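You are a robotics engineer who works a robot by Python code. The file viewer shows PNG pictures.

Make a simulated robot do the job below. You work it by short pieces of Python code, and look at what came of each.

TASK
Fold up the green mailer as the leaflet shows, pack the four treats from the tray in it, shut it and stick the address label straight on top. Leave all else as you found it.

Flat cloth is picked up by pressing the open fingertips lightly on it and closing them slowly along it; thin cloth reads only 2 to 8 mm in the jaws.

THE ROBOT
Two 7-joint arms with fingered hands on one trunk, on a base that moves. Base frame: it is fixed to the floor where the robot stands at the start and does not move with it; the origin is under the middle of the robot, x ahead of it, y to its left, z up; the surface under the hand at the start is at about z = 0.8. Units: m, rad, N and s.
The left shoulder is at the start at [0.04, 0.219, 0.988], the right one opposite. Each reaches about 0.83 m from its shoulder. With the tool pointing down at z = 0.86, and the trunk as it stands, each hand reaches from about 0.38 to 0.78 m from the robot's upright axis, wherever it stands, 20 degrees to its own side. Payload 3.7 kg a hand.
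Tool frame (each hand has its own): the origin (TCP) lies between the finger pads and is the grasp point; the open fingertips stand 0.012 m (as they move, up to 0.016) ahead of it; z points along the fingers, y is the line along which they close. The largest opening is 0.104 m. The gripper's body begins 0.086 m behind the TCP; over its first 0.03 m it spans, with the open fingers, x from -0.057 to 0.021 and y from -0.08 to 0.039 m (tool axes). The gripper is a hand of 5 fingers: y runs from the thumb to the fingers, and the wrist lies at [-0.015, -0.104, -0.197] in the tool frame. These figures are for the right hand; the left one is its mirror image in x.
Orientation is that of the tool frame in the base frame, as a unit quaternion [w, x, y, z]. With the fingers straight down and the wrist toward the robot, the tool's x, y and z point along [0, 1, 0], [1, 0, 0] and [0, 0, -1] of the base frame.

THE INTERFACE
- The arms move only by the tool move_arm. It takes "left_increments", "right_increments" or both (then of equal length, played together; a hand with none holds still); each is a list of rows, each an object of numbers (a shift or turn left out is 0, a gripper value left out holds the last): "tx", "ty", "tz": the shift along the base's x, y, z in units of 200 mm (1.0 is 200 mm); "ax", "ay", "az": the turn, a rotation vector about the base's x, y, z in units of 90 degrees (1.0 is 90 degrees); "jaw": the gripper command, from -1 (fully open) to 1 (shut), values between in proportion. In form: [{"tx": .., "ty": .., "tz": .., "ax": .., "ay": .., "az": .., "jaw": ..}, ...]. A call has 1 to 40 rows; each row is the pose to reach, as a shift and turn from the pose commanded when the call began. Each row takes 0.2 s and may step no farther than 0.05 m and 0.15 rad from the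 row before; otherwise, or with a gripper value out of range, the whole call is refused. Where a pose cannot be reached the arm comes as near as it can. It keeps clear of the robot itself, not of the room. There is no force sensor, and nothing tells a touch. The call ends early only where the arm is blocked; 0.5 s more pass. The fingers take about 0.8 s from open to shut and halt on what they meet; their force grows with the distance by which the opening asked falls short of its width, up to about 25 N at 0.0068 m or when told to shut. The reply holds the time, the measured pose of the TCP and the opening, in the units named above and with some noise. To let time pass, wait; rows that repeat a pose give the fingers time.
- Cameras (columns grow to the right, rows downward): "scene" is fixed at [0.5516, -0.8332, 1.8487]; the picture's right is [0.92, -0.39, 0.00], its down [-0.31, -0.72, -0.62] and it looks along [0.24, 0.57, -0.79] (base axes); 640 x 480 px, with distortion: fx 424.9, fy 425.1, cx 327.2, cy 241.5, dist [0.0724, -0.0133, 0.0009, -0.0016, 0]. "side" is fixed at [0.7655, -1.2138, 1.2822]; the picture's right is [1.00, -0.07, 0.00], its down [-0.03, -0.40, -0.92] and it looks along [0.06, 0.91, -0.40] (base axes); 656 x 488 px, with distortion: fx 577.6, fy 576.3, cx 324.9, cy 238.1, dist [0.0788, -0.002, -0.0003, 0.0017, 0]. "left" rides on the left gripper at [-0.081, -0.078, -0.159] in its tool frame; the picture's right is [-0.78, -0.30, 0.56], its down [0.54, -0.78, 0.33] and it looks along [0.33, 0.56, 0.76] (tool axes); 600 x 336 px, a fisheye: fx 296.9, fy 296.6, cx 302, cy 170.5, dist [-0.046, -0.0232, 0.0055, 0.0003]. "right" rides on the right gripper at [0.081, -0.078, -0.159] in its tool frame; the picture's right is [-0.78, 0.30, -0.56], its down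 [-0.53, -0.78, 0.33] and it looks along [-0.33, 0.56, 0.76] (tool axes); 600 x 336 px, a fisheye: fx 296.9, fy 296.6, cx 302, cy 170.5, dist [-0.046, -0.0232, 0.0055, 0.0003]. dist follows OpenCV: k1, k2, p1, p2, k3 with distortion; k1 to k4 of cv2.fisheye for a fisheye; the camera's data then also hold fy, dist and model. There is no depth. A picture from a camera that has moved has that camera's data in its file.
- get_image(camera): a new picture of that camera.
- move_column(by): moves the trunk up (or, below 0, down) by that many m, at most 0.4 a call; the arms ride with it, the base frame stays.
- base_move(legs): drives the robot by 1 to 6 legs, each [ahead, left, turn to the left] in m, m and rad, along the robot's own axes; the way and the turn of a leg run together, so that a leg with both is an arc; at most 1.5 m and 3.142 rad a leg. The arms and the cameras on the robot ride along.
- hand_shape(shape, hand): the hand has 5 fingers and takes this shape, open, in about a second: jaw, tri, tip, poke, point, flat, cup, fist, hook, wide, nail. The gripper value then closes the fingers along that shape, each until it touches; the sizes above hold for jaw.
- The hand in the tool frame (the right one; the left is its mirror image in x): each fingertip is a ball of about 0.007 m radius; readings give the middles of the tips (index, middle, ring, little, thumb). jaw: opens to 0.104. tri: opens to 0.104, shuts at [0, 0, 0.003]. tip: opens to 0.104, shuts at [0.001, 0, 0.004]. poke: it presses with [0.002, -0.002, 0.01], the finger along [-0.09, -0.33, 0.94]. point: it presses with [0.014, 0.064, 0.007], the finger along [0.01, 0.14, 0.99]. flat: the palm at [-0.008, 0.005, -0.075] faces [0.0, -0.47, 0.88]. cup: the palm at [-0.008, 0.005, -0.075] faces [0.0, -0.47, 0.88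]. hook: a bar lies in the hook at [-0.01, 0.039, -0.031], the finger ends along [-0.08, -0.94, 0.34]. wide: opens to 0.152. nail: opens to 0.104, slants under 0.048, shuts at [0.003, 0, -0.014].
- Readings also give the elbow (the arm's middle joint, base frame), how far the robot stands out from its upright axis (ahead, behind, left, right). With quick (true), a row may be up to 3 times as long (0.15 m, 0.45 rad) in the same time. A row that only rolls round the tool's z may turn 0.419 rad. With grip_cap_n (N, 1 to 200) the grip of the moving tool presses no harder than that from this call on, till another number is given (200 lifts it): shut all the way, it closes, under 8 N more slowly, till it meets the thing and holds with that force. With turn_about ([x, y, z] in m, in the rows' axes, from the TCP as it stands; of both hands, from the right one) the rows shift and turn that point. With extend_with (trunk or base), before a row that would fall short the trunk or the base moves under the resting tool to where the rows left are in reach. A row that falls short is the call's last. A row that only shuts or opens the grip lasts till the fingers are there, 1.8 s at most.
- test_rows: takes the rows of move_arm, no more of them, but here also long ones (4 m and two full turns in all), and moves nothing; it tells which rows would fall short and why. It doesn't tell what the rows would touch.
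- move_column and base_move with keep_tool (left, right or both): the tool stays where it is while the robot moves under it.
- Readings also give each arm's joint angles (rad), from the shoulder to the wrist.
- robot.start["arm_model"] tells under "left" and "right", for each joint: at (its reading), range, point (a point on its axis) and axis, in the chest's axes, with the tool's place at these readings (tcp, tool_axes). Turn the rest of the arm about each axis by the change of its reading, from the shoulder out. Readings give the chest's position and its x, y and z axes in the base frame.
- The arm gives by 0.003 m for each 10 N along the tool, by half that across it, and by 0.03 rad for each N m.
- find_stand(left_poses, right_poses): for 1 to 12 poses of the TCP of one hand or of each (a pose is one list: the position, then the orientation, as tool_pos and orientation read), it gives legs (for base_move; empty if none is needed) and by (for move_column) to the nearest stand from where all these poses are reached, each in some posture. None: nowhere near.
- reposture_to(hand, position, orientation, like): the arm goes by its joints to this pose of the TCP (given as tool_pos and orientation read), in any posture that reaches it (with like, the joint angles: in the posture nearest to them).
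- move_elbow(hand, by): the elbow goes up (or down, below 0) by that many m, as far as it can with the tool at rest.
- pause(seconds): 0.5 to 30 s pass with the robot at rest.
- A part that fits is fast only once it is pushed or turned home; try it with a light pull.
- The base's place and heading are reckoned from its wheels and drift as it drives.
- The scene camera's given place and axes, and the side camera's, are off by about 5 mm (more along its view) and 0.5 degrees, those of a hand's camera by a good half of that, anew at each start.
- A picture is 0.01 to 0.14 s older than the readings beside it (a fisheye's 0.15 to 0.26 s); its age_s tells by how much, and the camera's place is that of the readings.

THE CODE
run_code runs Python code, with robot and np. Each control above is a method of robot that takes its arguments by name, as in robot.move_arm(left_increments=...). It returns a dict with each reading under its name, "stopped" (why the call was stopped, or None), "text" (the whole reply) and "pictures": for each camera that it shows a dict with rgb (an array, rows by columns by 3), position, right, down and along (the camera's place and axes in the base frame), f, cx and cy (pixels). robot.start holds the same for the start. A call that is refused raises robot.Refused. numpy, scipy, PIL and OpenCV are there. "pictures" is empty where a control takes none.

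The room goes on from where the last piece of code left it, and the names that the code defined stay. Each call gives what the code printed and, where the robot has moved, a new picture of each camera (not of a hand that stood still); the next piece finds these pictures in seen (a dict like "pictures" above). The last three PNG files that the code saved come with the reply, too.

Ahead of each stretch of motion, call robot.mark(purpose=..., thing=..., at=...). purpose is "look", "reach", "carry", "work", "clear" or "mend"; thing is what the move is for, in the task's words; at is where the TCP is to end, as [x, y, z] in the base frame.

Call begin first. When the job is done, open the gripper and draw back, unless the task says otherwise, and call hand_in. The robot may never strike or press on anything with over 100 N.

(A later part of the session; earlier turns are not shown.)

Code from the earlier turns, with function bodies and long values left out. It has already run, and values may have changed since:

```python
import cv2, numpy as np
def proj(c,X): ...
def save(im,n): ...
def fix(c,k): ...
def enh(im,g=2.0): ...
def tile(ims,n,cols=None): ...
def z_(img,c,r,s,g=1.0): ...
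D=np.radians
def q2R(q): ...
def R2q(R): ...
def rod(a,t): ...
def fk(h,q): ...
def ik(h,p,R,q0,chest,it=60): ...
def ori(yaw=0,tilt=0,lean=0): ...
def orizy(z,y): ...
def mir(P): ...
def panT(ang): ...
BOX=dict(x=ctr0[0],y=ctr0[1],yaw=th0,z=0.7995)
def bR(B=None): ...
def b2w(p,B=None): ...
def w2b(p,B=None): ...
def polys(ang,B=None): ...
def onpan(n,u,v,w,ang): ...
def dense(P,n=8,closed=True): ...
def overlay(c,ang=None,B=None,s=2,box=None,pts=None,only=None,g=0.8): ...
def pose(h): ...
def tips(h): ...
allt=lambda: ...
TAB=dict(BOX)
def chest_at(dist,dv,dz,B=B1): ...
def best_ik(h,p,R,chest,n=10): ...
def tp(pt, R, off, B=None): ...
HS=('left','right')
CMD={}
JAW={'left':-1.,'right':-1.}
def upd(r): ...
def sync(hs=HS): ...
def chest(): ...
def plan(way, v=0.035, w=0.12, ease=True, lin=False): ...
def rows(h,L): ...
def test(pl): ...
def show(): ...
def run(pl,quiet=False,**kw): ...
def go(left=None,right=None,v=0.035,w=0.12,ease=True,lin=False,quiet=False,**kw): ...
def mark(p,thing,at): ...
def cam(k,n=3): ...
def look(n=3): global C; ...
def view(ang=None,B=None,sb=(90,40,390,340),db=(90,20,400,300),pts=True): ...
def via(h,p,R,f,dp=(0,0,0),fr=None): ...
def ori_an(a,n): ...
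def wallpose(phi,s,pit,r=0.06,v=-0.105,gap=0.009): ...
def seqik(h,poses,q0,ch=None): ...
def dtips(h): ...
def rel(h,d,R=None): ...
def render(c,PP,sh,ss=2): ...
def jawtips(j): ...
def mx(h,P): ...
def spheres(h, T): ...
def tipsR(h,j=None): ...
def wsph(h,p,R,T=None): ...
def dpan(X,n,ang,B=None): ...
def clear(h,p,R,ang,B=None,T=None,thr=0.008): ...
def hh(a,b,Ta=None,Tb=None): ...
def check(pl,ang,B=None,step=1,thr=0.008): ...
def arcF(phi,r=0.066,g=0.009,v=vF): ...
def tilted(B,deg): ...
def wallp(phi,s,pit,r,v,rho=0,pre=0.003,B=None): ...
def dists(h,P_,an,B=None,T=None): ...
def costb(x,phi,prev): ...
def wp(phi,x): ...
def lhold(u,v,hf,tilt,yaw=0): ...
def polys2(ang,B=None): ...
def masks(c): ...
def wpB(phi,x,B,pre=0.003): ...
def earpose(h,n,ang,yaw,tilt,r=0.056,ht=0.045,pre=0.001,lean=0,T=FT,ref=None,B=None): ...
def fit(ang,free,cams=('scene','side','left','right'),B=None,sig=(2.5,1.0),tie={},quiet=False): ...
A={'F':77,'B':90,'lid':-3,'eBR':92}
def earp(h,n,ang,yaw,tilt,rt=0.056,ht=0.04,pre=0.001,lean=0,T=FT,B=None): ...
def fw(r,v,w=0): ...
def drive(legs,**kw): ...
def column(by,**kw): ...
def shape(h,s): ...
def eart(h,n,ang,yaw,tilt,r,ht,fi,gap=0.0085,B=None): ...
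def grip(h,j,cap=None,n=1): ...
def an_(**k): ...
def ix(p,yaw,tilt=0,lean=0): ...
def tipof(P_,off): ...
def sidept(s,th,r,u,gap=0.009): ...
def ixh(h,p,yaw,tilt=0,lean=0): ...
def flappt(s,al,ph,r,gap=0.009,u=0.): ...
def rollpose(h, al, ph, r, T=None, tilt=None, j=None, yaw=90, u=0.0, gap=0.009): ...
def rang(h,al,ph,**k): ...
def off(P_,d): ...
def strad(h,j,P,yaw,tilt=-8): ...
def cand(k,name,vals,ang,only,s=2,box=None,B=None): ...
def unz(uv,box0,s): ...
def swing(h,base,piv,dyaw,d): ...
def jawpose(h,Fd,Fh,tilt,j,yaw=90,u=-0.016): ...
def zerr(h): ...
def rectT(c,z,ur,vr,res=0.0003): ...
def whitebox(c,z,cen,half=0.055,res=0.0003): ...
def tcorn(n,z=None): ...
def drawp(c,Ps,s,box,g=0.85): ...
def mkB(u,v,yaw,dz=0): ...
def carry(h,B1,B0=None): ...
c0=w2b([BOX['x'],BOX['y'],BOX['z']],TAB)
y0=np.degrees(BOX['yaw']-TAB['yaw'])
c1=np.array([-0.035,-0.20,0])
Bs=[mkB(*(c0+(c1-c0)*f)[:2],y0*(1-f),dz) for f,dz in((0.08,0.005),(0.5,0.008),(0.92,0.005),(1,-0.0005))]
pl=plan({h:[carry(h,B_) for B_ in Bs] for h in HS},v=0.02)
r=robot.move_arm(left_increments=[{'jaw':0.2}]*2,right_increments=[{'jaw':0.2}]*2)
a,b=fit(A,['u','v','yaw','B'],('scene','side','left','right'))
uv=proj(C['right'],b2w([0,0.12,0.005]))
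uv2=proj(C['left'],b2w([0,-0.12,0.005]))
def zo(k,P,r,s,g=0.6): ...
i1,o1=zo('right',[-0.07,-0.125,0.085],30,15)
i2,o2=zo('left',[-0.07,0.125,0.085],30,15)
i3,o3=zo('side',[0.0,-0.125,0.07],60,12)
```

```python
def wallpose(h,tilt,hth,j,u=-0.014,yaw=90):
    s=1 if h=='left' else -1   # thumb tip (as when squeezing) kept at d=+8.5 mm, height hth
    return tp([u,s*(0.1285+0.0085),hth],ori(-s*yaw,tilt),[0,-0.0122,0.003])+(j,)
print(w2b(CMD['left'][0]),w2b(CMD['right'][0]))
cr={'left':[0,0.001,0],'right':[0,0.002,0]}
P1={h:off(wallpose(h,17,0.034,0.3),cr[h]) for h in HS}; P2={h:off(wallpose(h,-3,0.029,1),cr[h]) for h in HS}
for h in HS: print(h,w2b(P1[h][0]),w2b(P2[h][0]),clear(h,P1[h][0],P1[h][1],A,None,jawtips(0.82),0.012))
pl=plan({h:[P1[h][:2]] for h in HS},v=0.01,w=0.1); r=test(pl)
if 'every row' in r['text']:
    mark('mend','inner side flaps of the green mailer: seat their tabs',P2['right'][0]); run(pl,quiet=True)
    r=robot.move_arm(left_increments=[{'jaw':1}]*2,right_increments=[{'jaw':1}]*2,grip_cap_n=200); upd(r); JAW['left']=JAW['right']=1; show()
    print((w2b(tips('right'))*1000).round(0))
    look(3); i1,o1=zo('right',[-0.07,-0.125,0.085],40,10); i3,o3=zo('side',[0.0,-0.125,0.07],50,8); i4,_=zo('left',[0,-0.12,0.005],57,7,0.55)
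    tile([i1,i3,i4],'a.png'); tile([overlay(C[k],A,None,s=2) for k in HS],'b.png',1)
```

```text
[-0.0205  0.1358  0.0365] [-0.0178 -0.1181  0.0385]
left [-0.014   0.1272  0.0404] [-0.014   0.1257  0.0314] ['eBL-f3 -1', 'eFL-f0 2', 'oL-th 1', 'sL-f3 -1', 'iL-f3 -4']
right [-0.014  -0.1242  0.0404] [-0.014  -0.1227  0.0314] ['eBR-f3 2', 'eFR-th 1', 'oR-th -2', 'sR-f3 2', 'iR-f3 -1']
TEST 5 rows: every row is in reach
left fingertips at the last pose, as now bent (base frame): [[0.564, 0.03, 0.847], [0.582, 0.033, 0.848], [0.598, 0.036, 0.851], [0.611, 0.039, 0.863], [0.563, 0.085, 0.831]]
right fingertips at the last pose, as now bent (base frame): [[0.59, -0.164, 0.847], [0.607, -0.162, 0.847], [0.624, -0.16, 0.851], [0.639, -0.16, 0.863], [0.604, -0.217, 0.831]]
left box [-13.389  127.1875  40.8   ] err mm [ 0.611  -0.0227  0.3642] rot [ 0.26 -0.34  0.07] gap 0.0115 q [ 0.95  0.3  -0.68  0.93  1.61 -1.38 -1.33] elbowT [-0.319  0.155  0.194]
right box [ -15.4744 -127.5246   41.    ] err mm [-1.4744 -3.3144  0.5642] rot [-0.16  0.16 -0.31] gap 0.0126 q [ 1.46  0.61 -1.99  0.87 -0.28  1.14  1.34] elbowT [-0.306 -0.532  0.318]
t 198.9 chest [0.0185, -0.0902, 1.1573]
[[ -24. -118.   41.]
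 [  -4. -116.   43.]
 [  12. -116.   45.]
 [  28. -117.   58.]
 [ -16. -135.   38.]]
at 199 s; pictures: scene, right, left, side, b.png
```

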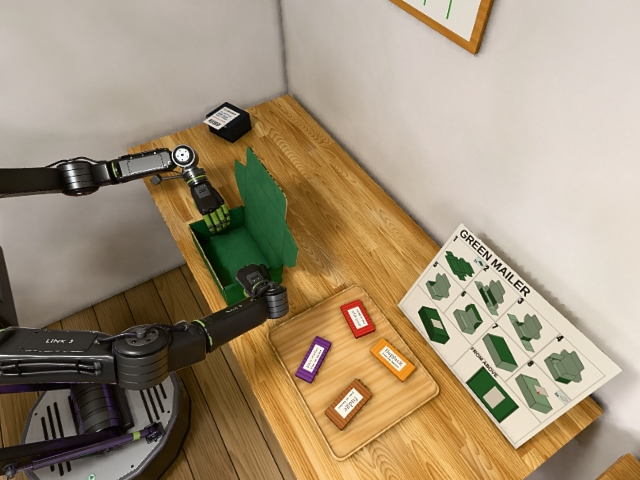

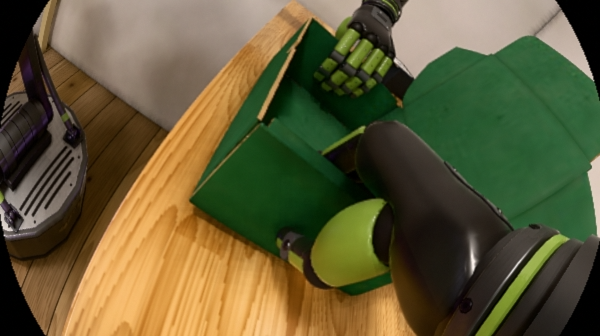

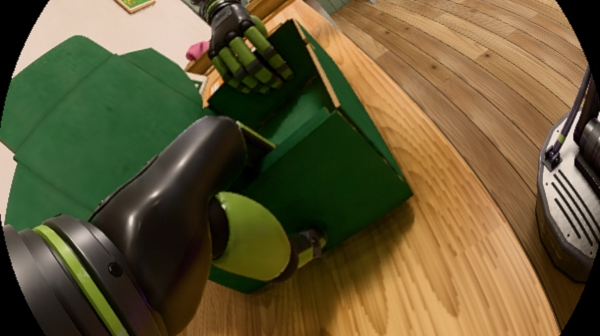

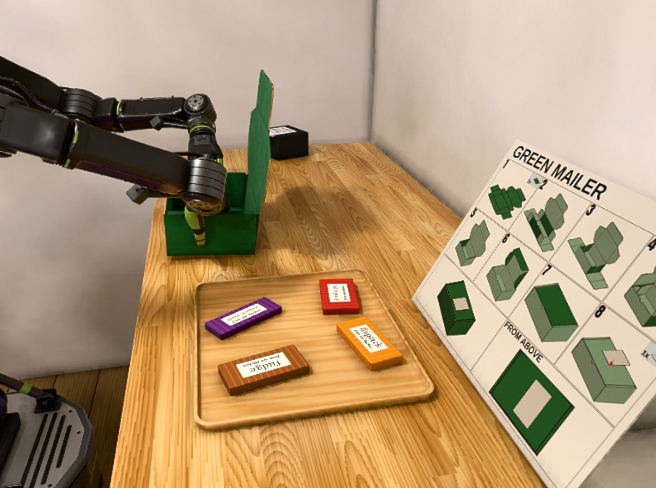

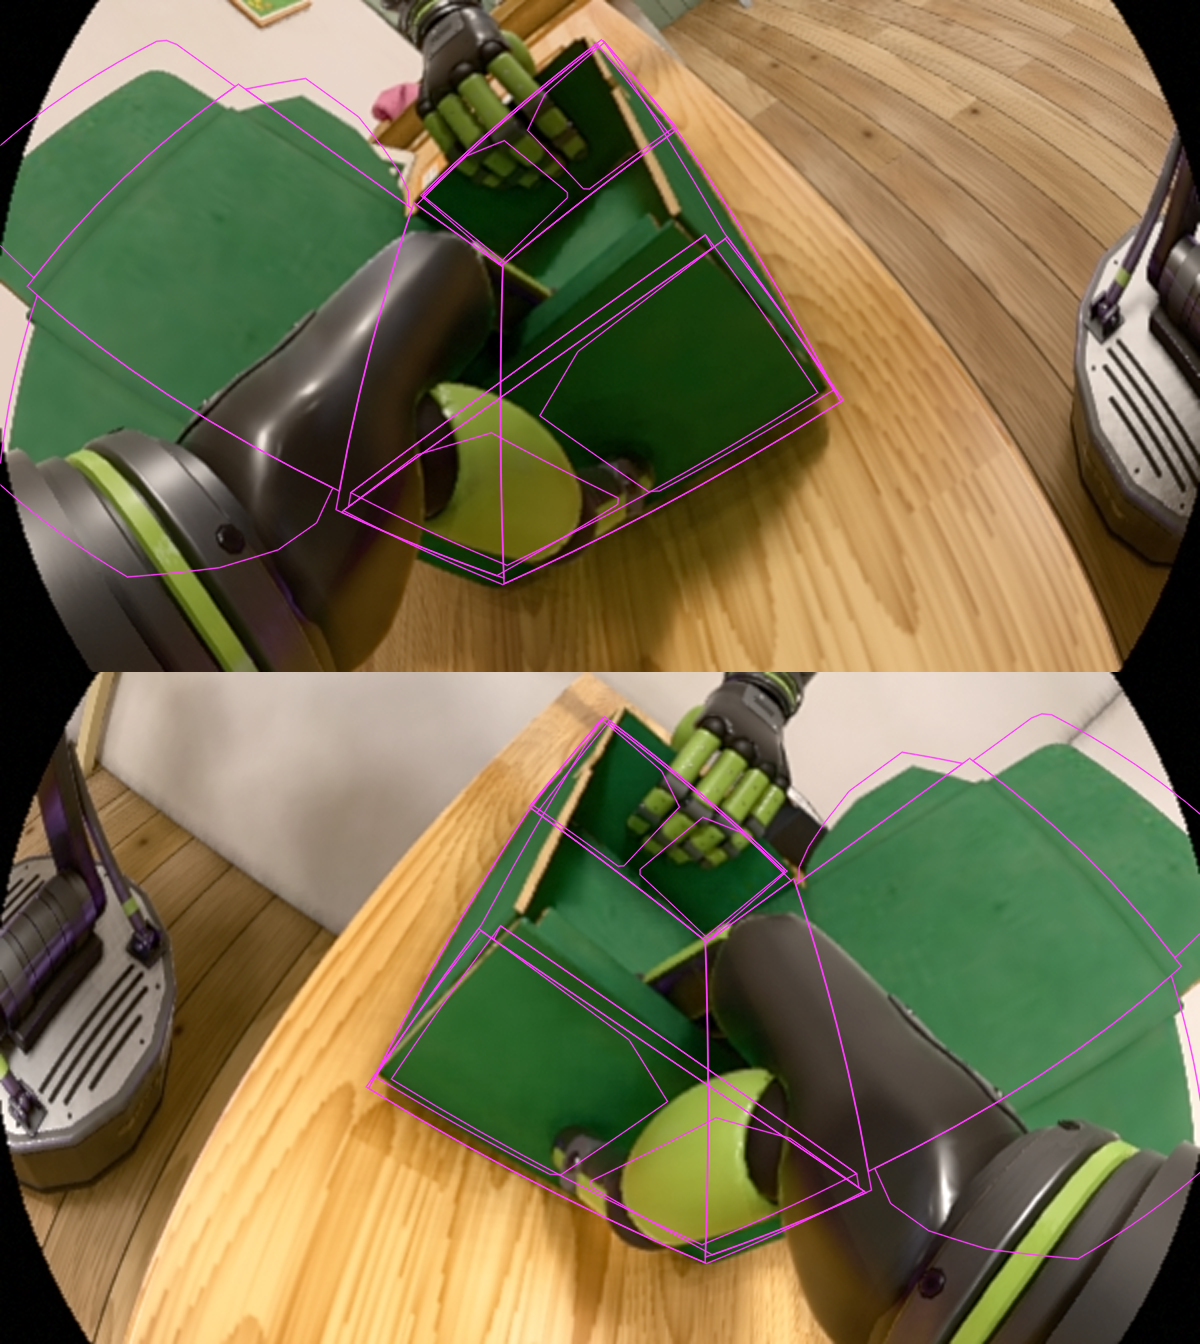

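```python
P2={h:off(wallpose(h,-3,0.027,1),cr[h]) for h in HS}
pl=plan({h:[P2[h]] for h in HS},v=0.004,w=0.07); run(pl)
print((w2b(tips('right'))*1000).round(0))
look(3); a,b=fit(A,['u','v','yaw','pitch','w'],('scene','side','left','right'))
i1,o1=zo('right',[-0.07,-0.125,0.085],40,10); i3,o3=zo('side',[0.0,-0.125,0.07],50,8); i4,_=zo('left',[0,-0.12,0.005],50,8,0.55)
tile([i1,i3],'a.png'); tile([overlay(C[k],A,None,s=2) for k in HS],'b.png',1); i5,_=zo('right',[0,0.12,0.005],50,8,0.55); tile([i4,i5],'c.png')
```

```text
left box [-13.7272 126.9314  31.    ] err mm [0.2728 1.2717 1.6426] rot [-0.24  0.05 -0.3 ] gap 0.0099 q [ 1.05  0.26 -0.87  0.97  1.38 -1.41 -1.11] elbowT [-0.299  0.136  0.214]
right box [ -13.7075 -124.2355   33.8   ] err mm [ 0.2925 -1.5758  4.4426] rot [ 0.12 -0.15 -0.3 ] gap 0.013 q [ 1.63  0.52 -2.2   1.02 -0.5   0.96  1.61] elbowT [-0.29 -0.51  0.36]
t 200.4 chest [0.0172, -0.0893, 1.1597]
[[ -20. -115.   30.]
 [  -4. -114.   33.]
 [  13. -112.   34.]
 [  28. -110.   47.]
 [ -13. -133.   34.]]
cost 114 {} T mm [ -29.6 -204.2   -3.8] yaw -0.58 pitch -0.7 roll 0.0
at 200 s; pictures: scene, right, left, side, a.png, b.png, c.png
```

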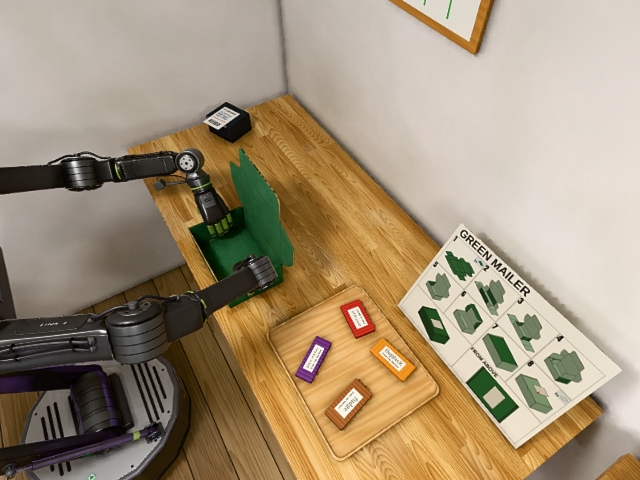

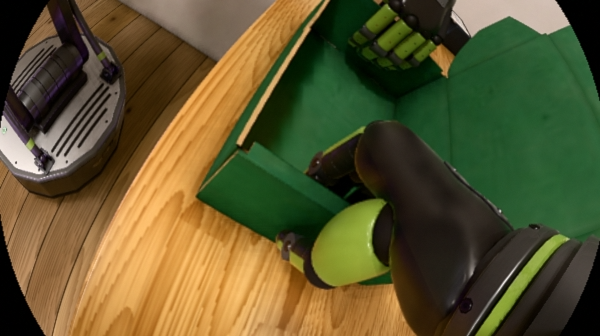

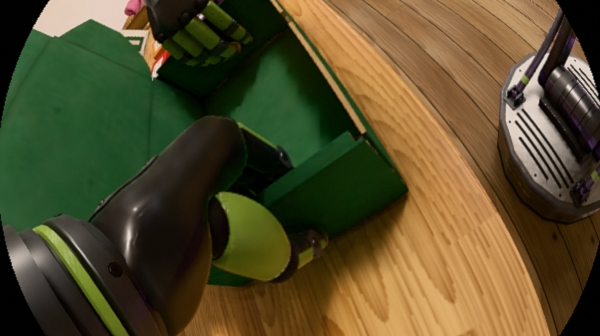

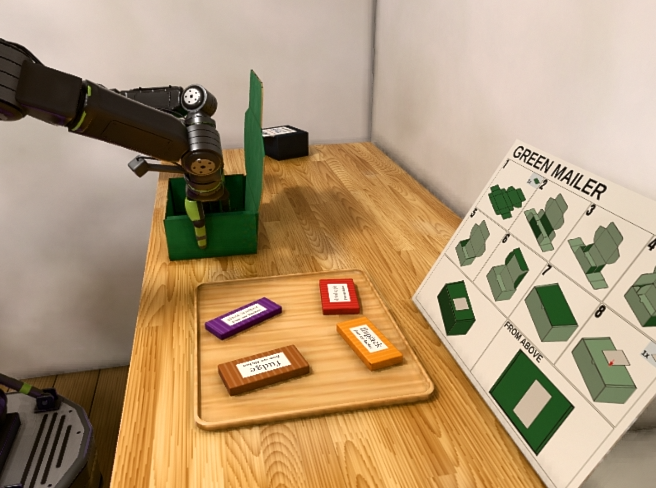

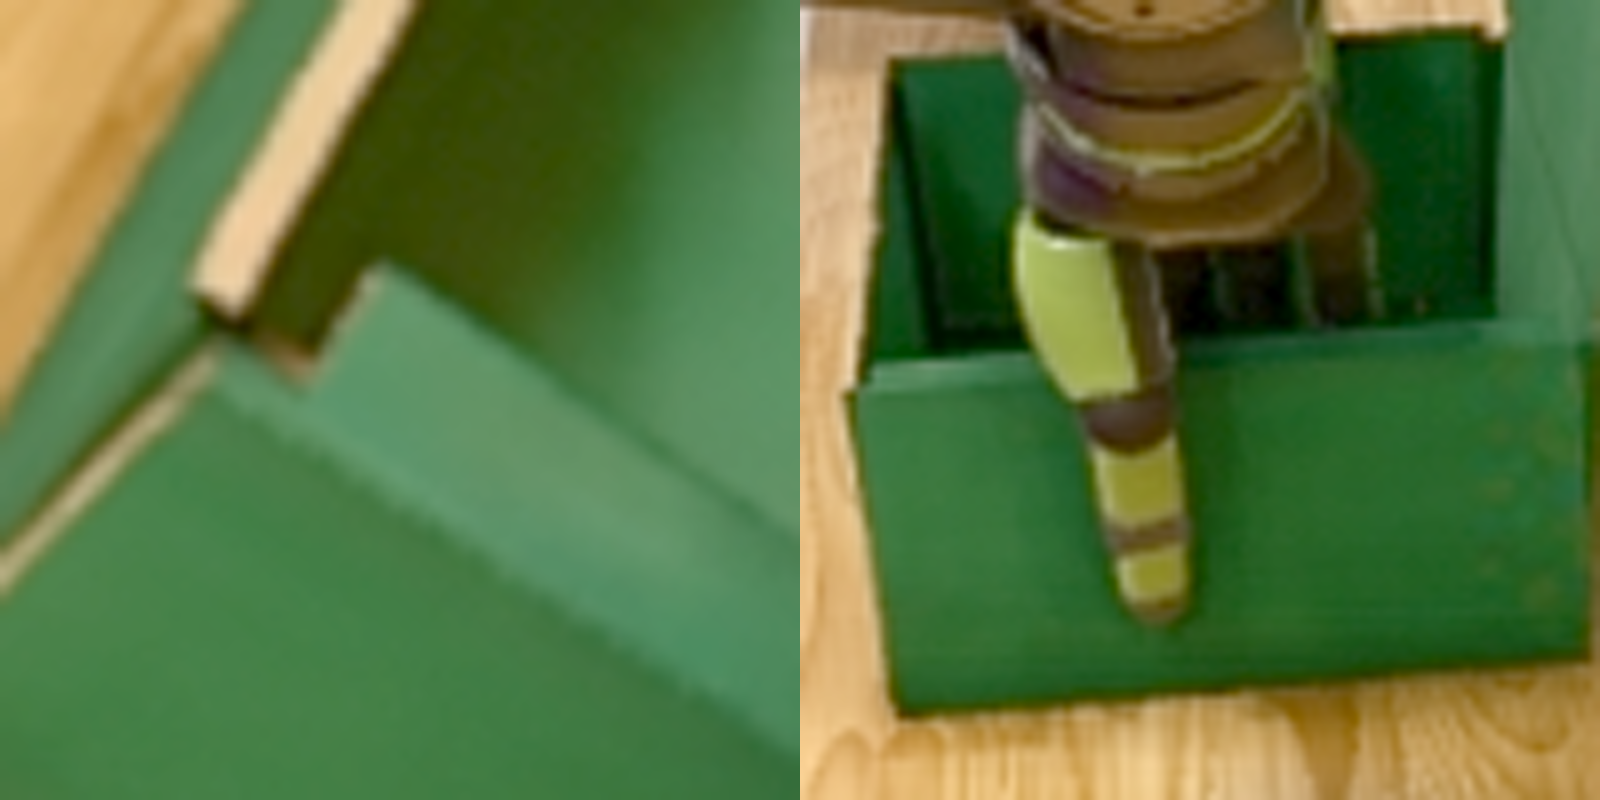

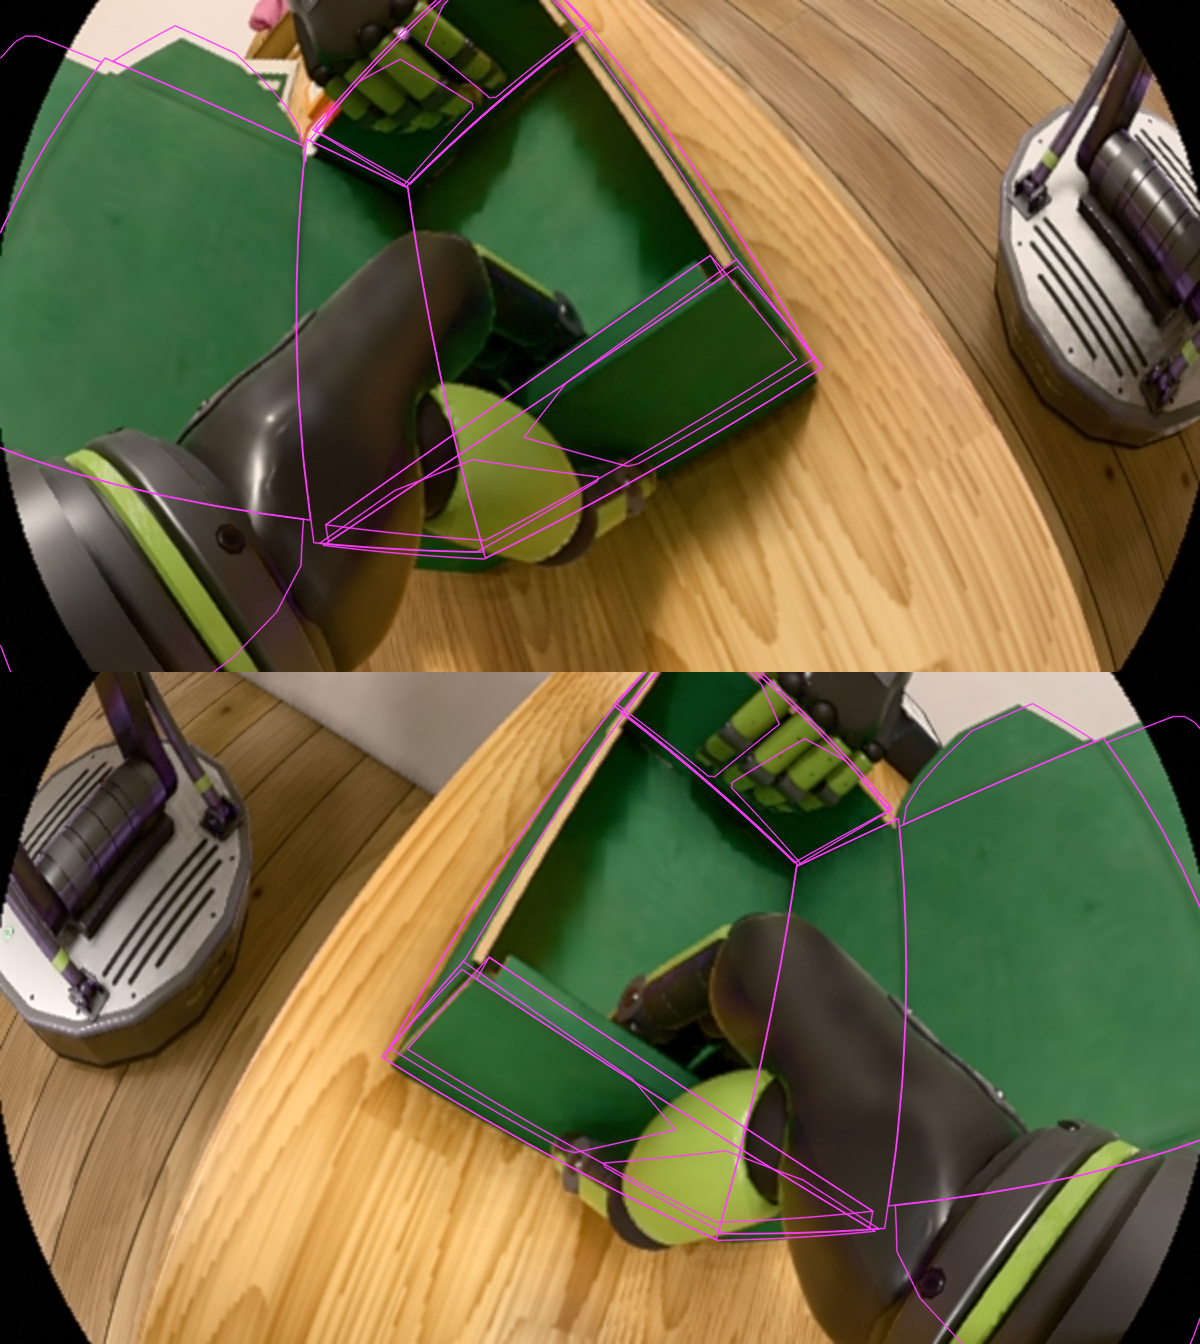

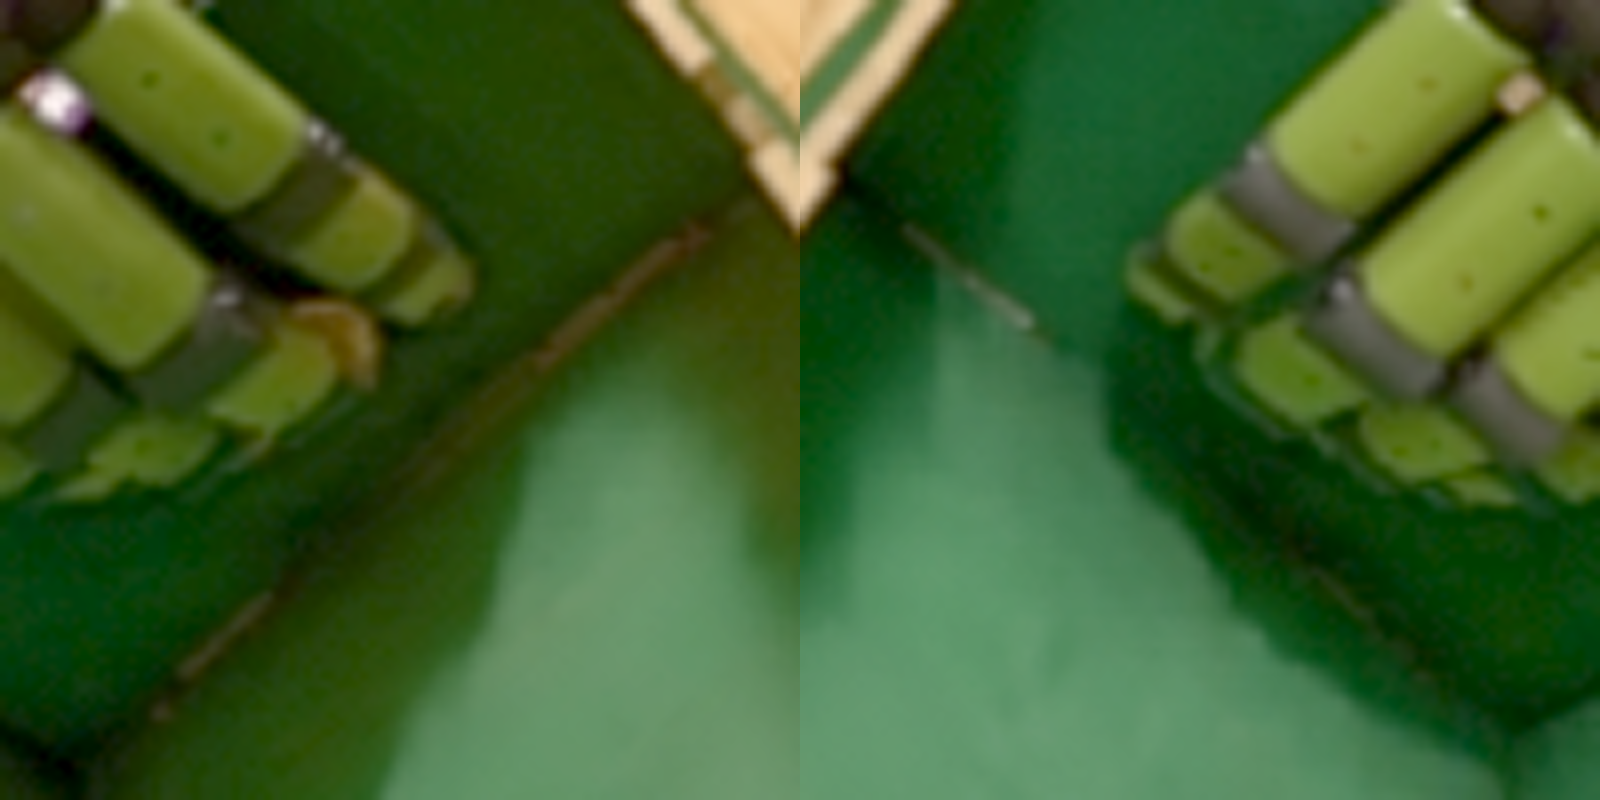

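```python
a,b=fit(A,['u','v','yaw'],('scene','side','left','right')); BOX.update(b); look(8)
def strip(k,s,th,ths=(0,15,30)):
    r=26; S=16; uv=proj(C[k],b2w([-0.074,s*0.125,0.085])); im=np.ascontiguousarray(z_(C[k]['rgb'],uv,r,S,0.6)); o=np.array([int(uv[0])-r,int(uv[1])-r])
    for t,col in zip(ths,[(255,0,0),(255,255,0),(255,0,255)]):
        t=D(t); h1=np.array([0,0.0835]); e=np.array([-np.cos(t),np.sin(t)]); n=np.array([np.sin(t),np.cos(t)])
        q=[h1+0.0015*n-0.0*e,h1+0.0015*n+0.0075*e]
        for qq in q[1:]:
            P=np.array([[-0.078,s*(0.1285+qq[0]),qq[1]],[-0.05,s*(0.1285+qq[0]),qq[1]]]); w=(proj(C[k],b2w(P))-o+0.5)*S-0.5
            cv2.line(im,tuple(w[0].astype(int).tolist()),tuple(w[1].astype(int).tolist()),col,1,cv2.LINE_AA)
    for qq in ((0.0015,0.0835),):
        P=np.array([[-0.082,s*(0.1285+qq[0]),qq[1]],[-0.05,s*(0.1285+qq[0]),qq[1]]]); w=(proj(C[k],b2w(P))-o+0.5)*S-0.5
        cv2.line(im,tuple(w[0].astype(int).tolist()),tuple(w[1].astype(int).tolist()),(255,255,255),1,cv2.LINE_AA)
    return im
tile([strip('right',-1,0),strip('left',1,0)[:,::-1]],'a.png'); print(w2b(C['right']['position']),w2b(C['left']['position']))
```

```text
cost 140 {} T mm [ -31.2 -205.9    0. ] yaw -0.61 pitch 0.0 roll 0.0
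[-0.0987 -0.1943  0.1971] [-0.0965  0.1946  0.1925]
at 200 s; pictures: a.png
```

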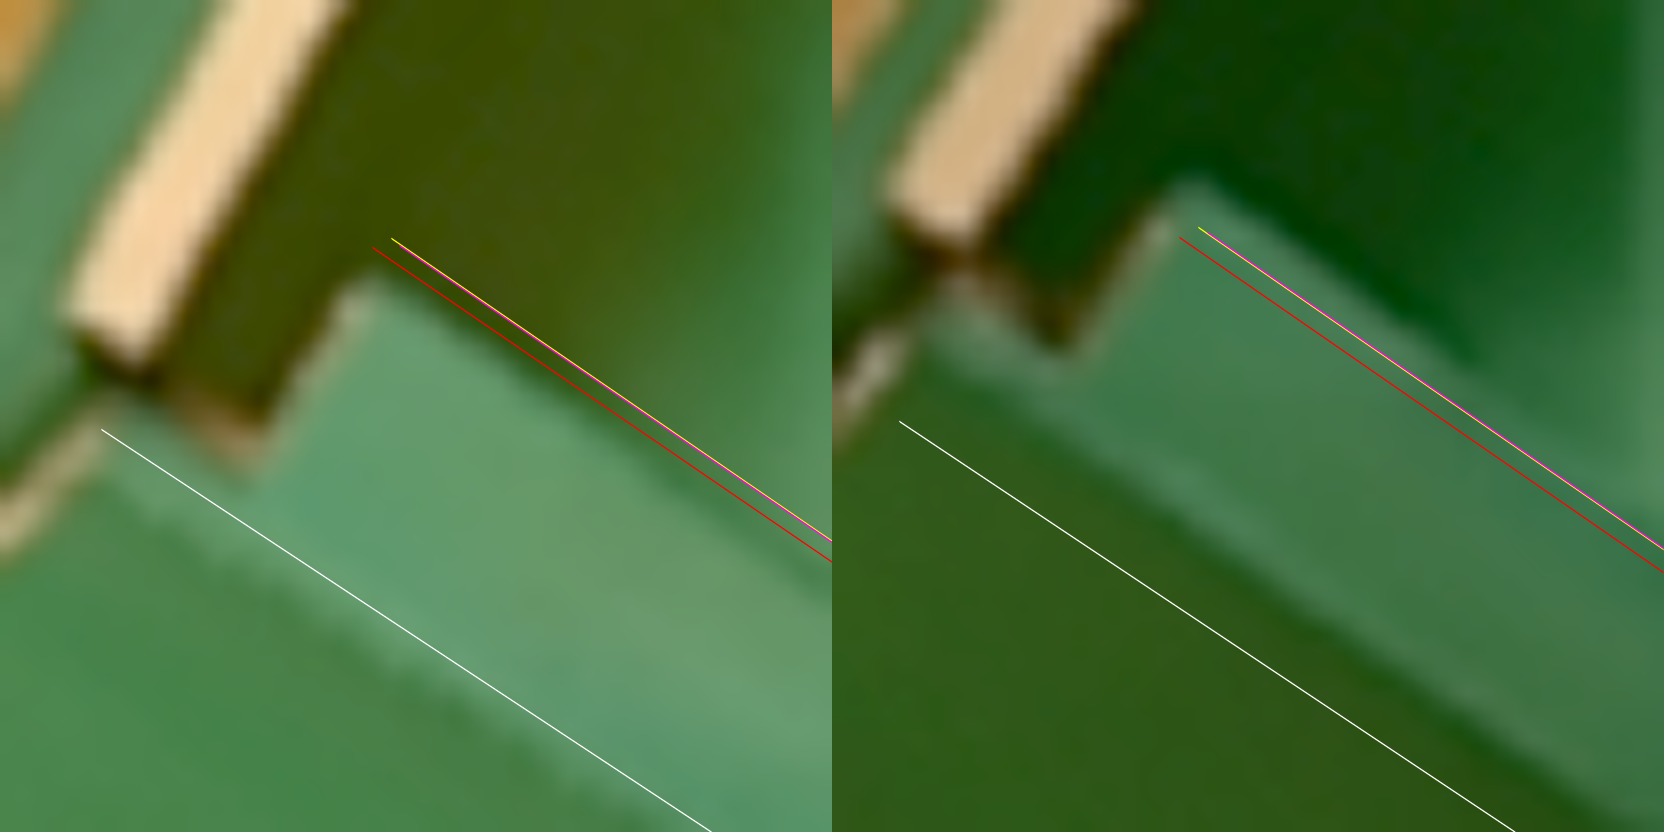

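```python
pR,RR=CMD['right']; th=pR+RR@np.array([0,-0.0122,0.003]); Q=rod(bR()[:,0],D(-6))
print((Q@RR)[:,2]@bR(), RR[:,2]@bR())
go(right=[(th+Q@(pR-th)+[0,0,-0.0035],Q@RR)],v=0.003,w=0.05); print((w2b(tips('right'))*1000).round(0))
look(3); i4,_=zo('left',[0,-0.12,0.005],50,8,0.55); i3,_=zo('side',[0.0,-0.125,0.07],50,8)
if zerr('right')<0.012:
    up={h:(pose(h)[0]-CMD[h][0])[2] for h in HS}
    go(left=[(CMD['left'][0]+[0,0,0.001],CMD['left'][1],0.45)],right=[(CMD['right'][0]+[0,0,0.003],CMD['right'][1],0.45)],quiet=True)
    r=robot.move_arm(left_increments=[{'jaw':0.3}],right_increments=[{'jaw':0.3}]); upd(r); JAW['left']=JAW['right']=0.3; show()
    look(3); a,b=fit(A,['u','v','yaw'],('scene','side','left','right')); i5,_=zo('left',[0,-0.12,0.005],50,8,0.55); i6,_=zo('side',[0.0,-0.125,0.07],50,8)
    tile([i4,i5,i3,i6],'a.png',2); tile([overlay(C[k],A,b,s=2,pts=allt()) for k in HS],'b.png',1)
```

```text
[ 0.0001 -0.1564 -0.9877] [ 0.0001 -0.0523 -0.9986]
left box [-18.0773 124.5573  31.2   ] err mm [-0.2116  1.4388  1.8426] rot [-0.23  0.16 -0.17] gap 0.0094 q [ 1.05  0.25 -0.87  0.96  1.38 -1.4  -1.12] elbowT [-0.301  0.135  0.217]
right box [ -18.9826 -125.8121   33.6   ] err mm [-1.5917 -0.7905  9.0454] rot [ 0.25 -0.24 -0.37] gap 0.0134 q [ 1.66  0.48 -2.23  1.03 -0.6   0.94  1.72] elbowT [-0.29  -0.502  0.372]
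t 201.5 chest [0.0154, -0.0902, 1.1601]
[[ -24. -117.   31.]
 [  -8. -116.   33.]
 [   8. -115.   33.]
 [  22. -111.   45.]
 [ -19. -136.   34.]]
left box [-17.5501 121.7606  30.1   ] err mm [ 0.3157 -1.358  -0.2574] rot [-0.12  0.15 -0.17] gap 0.034 q [ 1.05  0.25 -0.87  0.97  1.37 -1.41 -1.11] elbowT [-0.297  0.135  0.215]
right box [ -17.8657 -125.7624   27.4   ] err mm [-0.4748 -0.7408 -0.1546] rot [ 0.04  0.03 -0.05] gap 0.0375 q [ 1.65  0.48 -2.23  1.04 -0.6   0.94  1.72] elbowT [-0.29  -0.502  0.369]
t 204.4 chest [0.0173, -0.0893, 1.1609]
cost 133 {} T mm [ -31.4 -209.3    0. ] yaw -0.21 pitch 0.0 roll 0.0
at 204 s; pictures: scene, right, left, side, a.png, b.png
```

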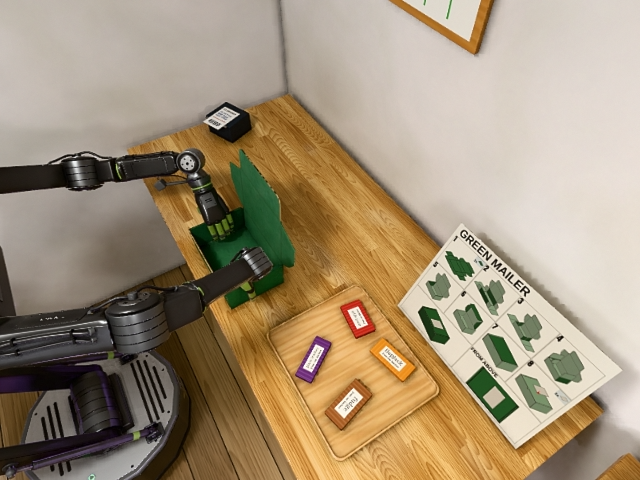

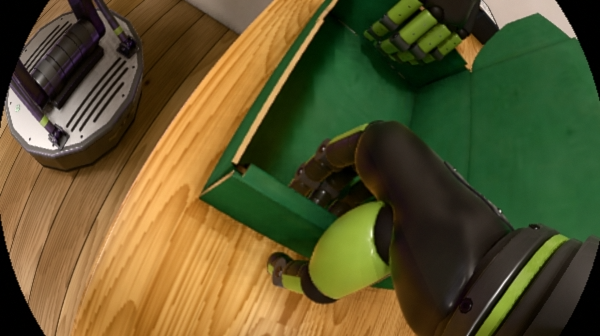

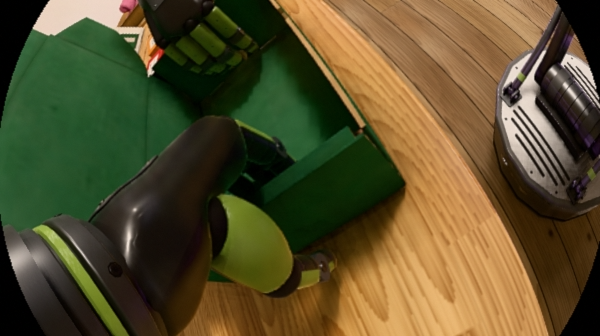

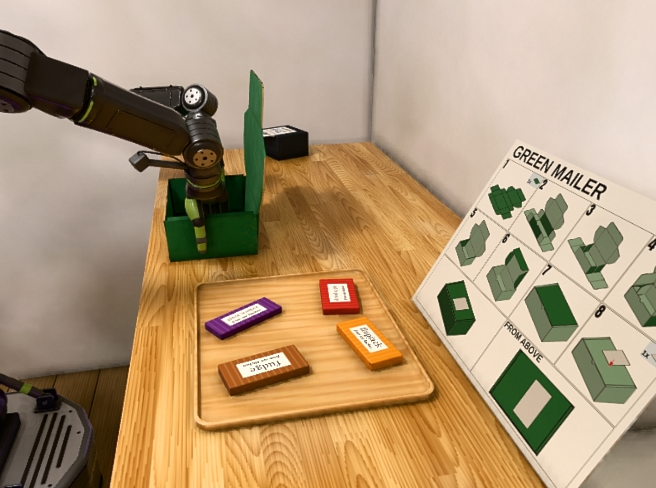

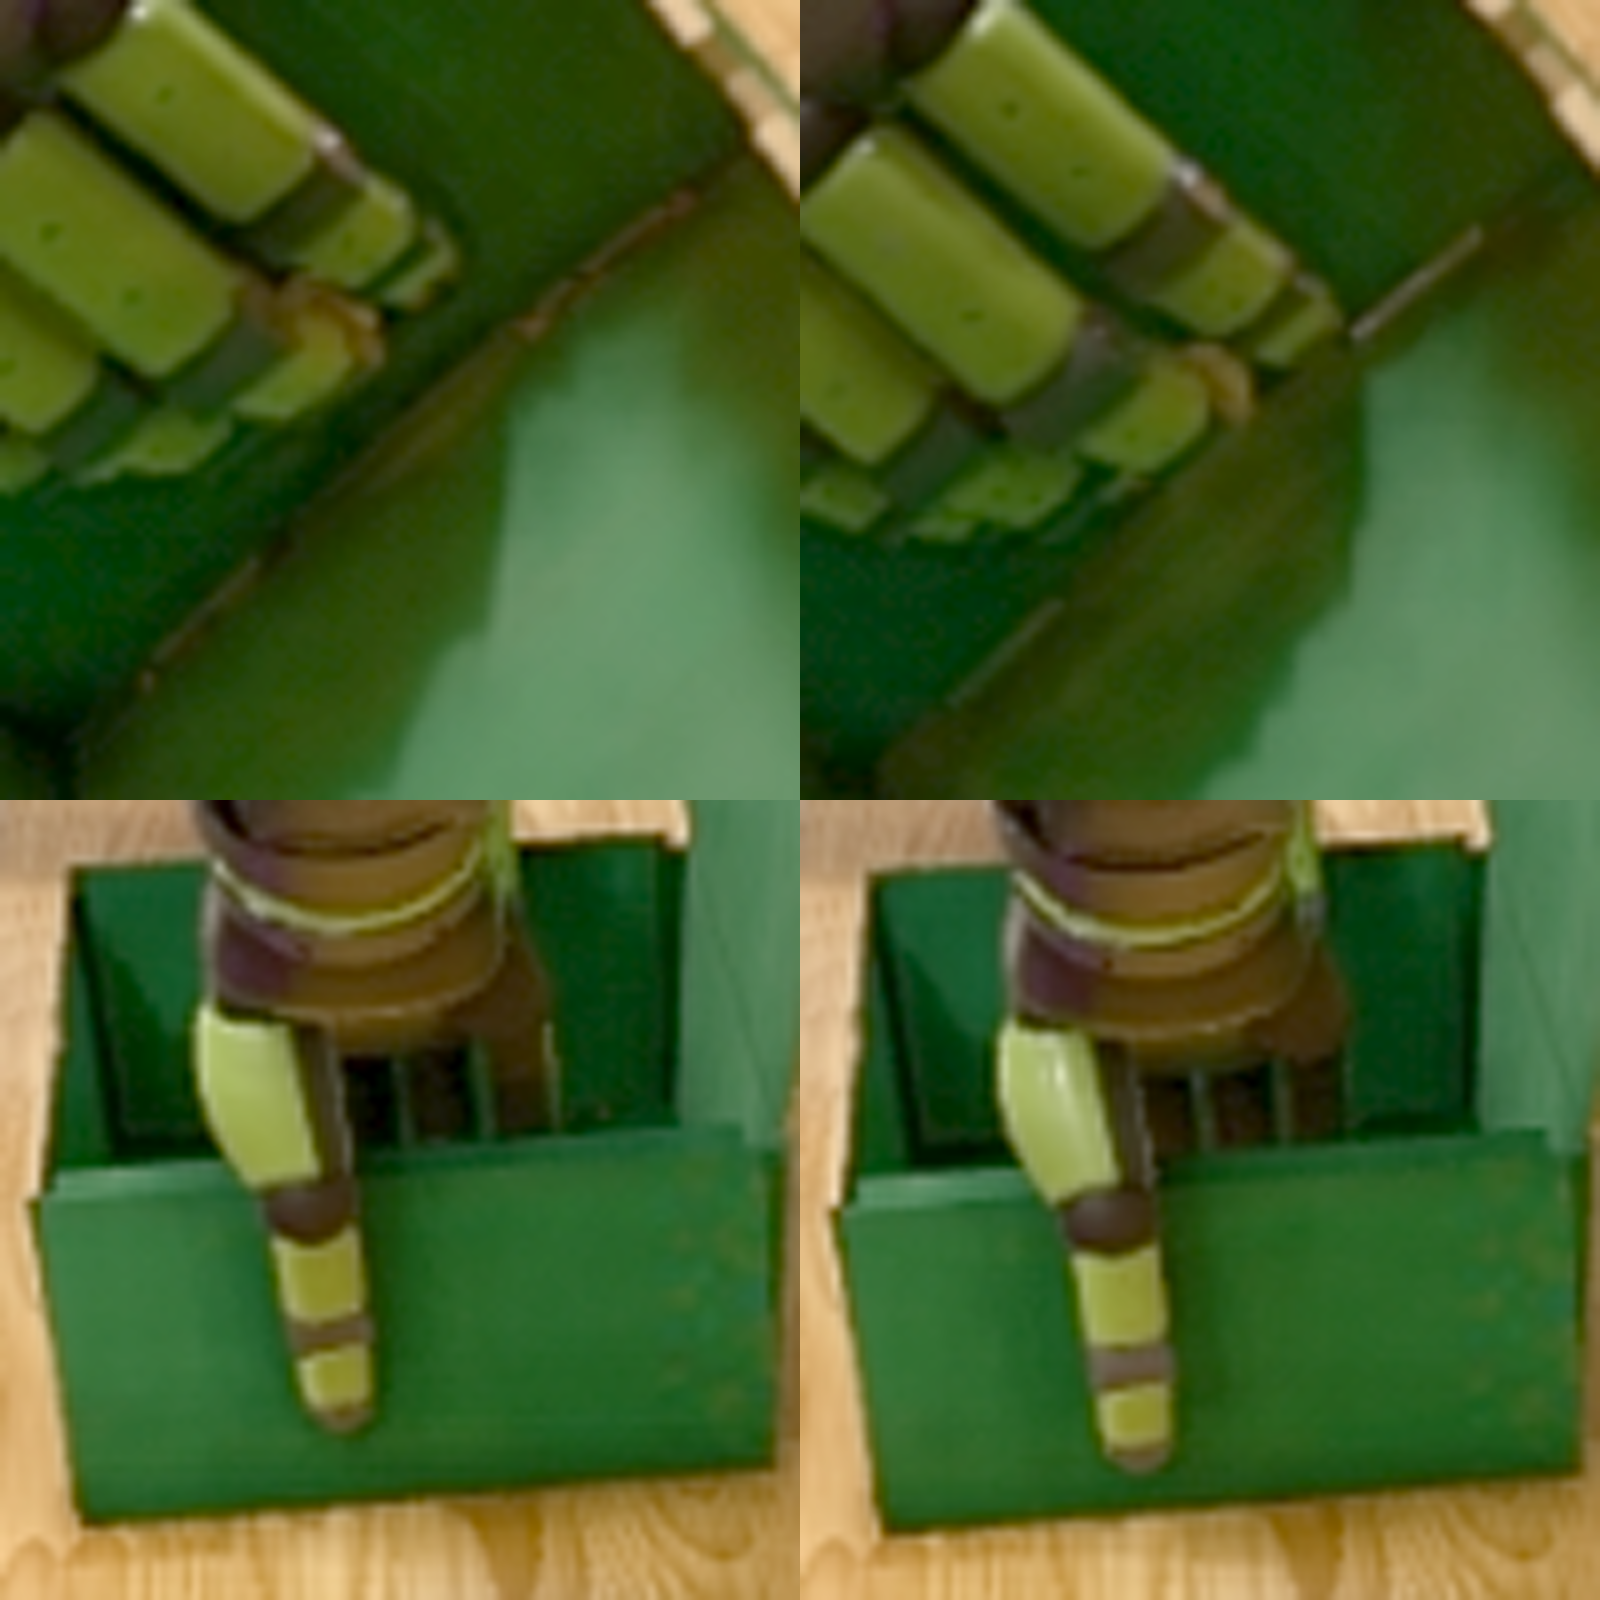

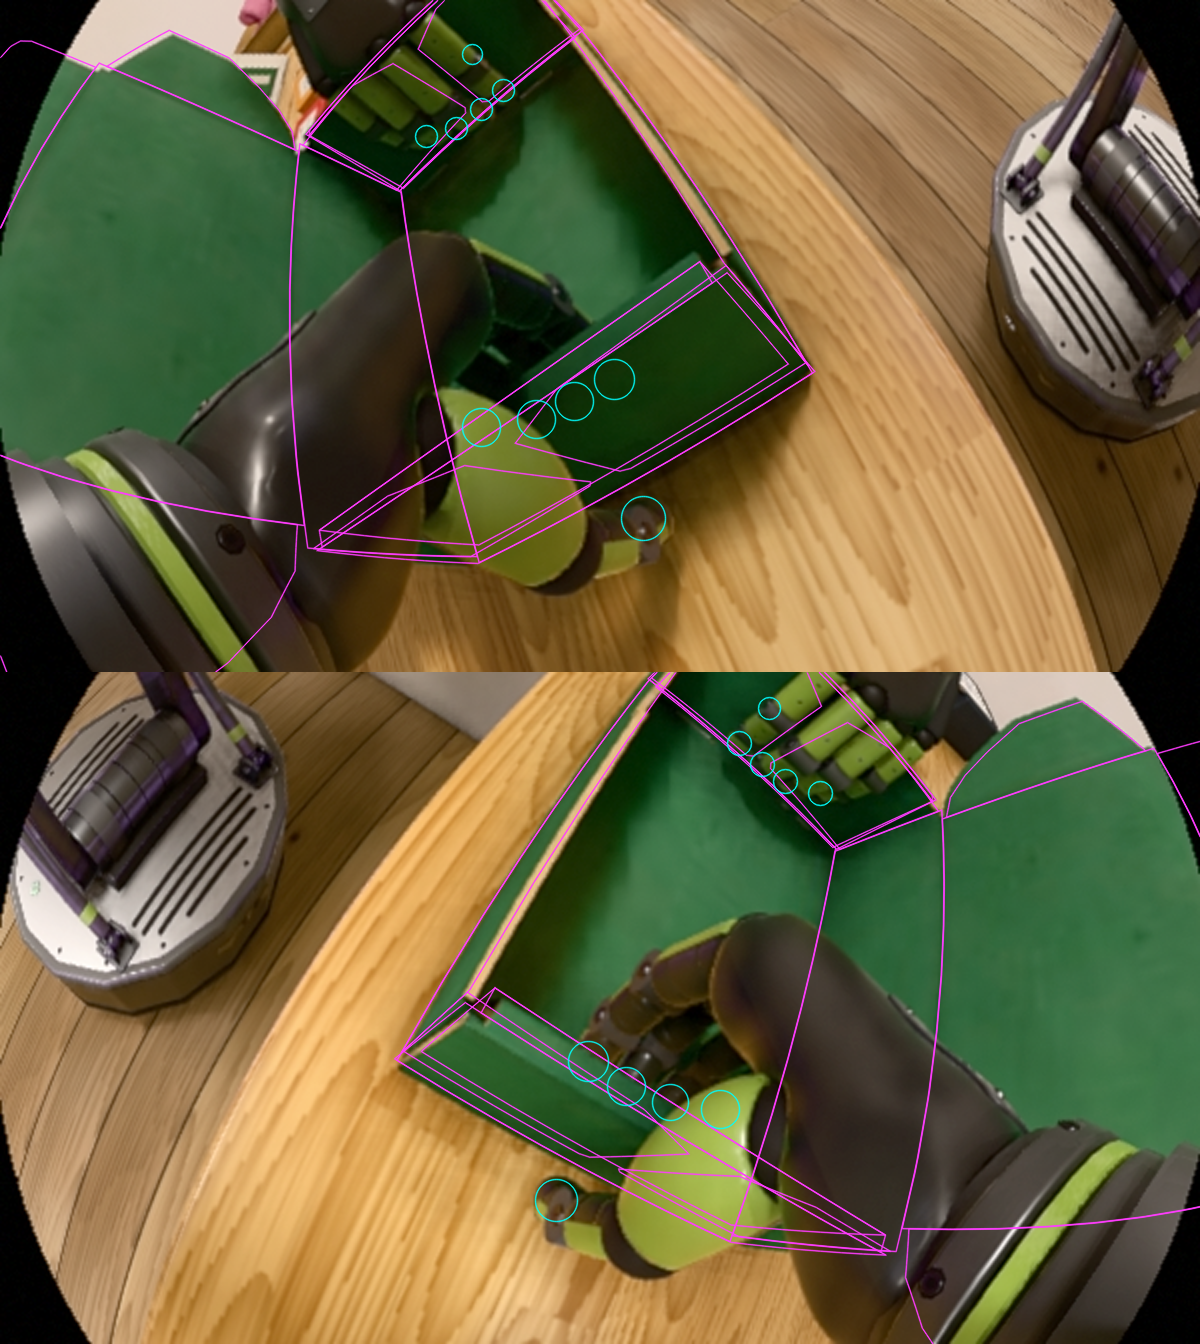

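```python
BOX.update(b); look(12)
from scipy.ndimage import map_coordinates
def prof(k,f,ts,us,ch=1):
    # mean brightness along u for points f(t,u)
    P=np.array([[f(t,u) for u in us] for t in ts]); uv=proj(C[k],b2w(P)); im=C[k]['rgb'].astype(float)
    return np.stack([map_coordinates(im[...,c],[uv[...,1],uv[...,0]],order=3).mean(1) for c in range(3)],1)
import matplotlib; matplotlib.use('Agg'); import matplotlib.pyplot as plt
fig,ax=plt.subplots(3,2,figsize=(18,13))
def pl_(a_,ts,p,t):
    for c,col in enumerate('rgb'): a_.plot(ts*1000,p[:,c],col)
    a_.set_title(t); a_.grid(True)
ts=np.arange(-0.01,0.1,0.0002); us=np.linspace(-0.07,-0.045,25)
pl_(ax[0,0],ts,prof('side',lambda t,u:[u,-0.130,t],ts,us),'side: right wall, plane v=-130, height')
pl_(ax[0,1],ts,prof('side',lambda t,u:[u,0.1205,t],ts,np.linspace(-0.07,-0.055,20)),'side: left wall, plane v=120.5, height')
ts=np.arange(0.09,0.14,0.0002)
pl_(ax[1,0],ts,prof('left',lambda t,u:[u,-t,0.0015],ts,np.linspace(-0.054,-0.036,20)),'left cam: right foot at front tab, floor plane |v|')
pl_(ax[1,1],ts,prof('right',lambda t,u:[u,t,0.0015],ts,np.linspace(-0.054,-0.036,20)),'right cam: left foot at front tab')
pl_(ax[2,0],ts,prof('left',lambda t,u:[u,-t,0.0015],ts,np.linspace(-0.074,-0.065,10)),'left cam: right foot beside tab')
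pl_(ax[2,1],ts,prof('right',lambda t,u:[u,t,0.0015],ts,np.linspace(-0.074,-0.065,10)),'right cam: left foot beside tab')
plt.tight_layout(); plt.savefig('a.png',dpi=90); plt.close()
i5,_=zo('left',[-0.02,-0.12,0.005],45,10,0.5); i6,_=zo('right',[-0.02,0.12,0.005],45,10,0.5); tile([i5,i6],'b.png')
```

```text
Traceback (most recent call last):
  File "code111", line 8, in <module>
    import matplotlib; matplotlib.use('Agg'); import matplotlib.pyplot as plt
    ^^^^^^^^^^^^^^^^^
ModuleNotFoundError: No module named 'matplotlib'
at 204 s; pictures: none, as the robot has not moved
```

```python
def pl_(ts,p,t,W=900,H=380,tick=0.01):
    im=np.full((H,W,3),255,np.uint8); X=lambda v:int((v-ts[0])/(ts[-1]-ts[0])*(W-1)); mxv=p.max()*1.1
    for v in np.arange(np.ceil(ts[0]/tick)*tick,ts[-1],tick):
        cv2.line(im,(X(v),0),(X(v),H),(200,200,200),1); cv2.putText(im,'%.0f'%(v*1000),(X(v)+2,H-6),0,0.45,(0,0,0),1)
    for c,col in enumerate([(255,0,0),(0,160,0),(0,0,255)]):
        cv2.polylines(im,[np.array([[X(v),int(H-1-q/mxv*(H-1))] for v,q in zip(ts,p[:,c])],np.int32)],False,col,1,cv2.LINE_AA)
    cv2.putText(im,t,(10,18),0,0.55,(0,0,0),1); return im
ims=[]
ts=np.arange(-0.012,0.1,0.0002)
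ims+=[pl_(ts,prof('side',lambda t,u:[u,-0.130,t],ts,np.linspace(-0.07,-0.045,25)),'side: right wall, plane v=-130, height',tick=0.005),
      pl_(ts,prof('side',lambda t,u:[u,0.1205,t],ts,np.linspace(-0.074,-0.062,20)),'side: left wall, plane v=120.5, height',tick=0.005)]
ts=np.arange(0.09,0.14,0.0002)
for us,nm in((np.linspace(-0.054,-0.036,20),'at front tab'),(np.linspace(-0.074,-0.065,10),'beside tab')):
    ims+=[pl_(ts,prof('left',lambda t,u:[u,-t,0.0015],ts,us),'left cam: right foot '+nm,tick=0.005),pl_(ts,prof('right',lambda t,u:[u,t,0.0015],ts,us),'right cam: left foot '+nm,tick=0.005)]
tile(ims,'a.png',2)
i5,_=zo('left',[-0.02,-0.12,0.005],45,10,0.5); i6,_=zo('right',[-0.02,0.12,0.005],45,10,0.5); tile([i5,i6],'b.png')
print(w2b(C['side']['position']))
```

```text
[-0.0004 -1.1593  0.4791]
at 204 s; pictures: a.png, b.png
```

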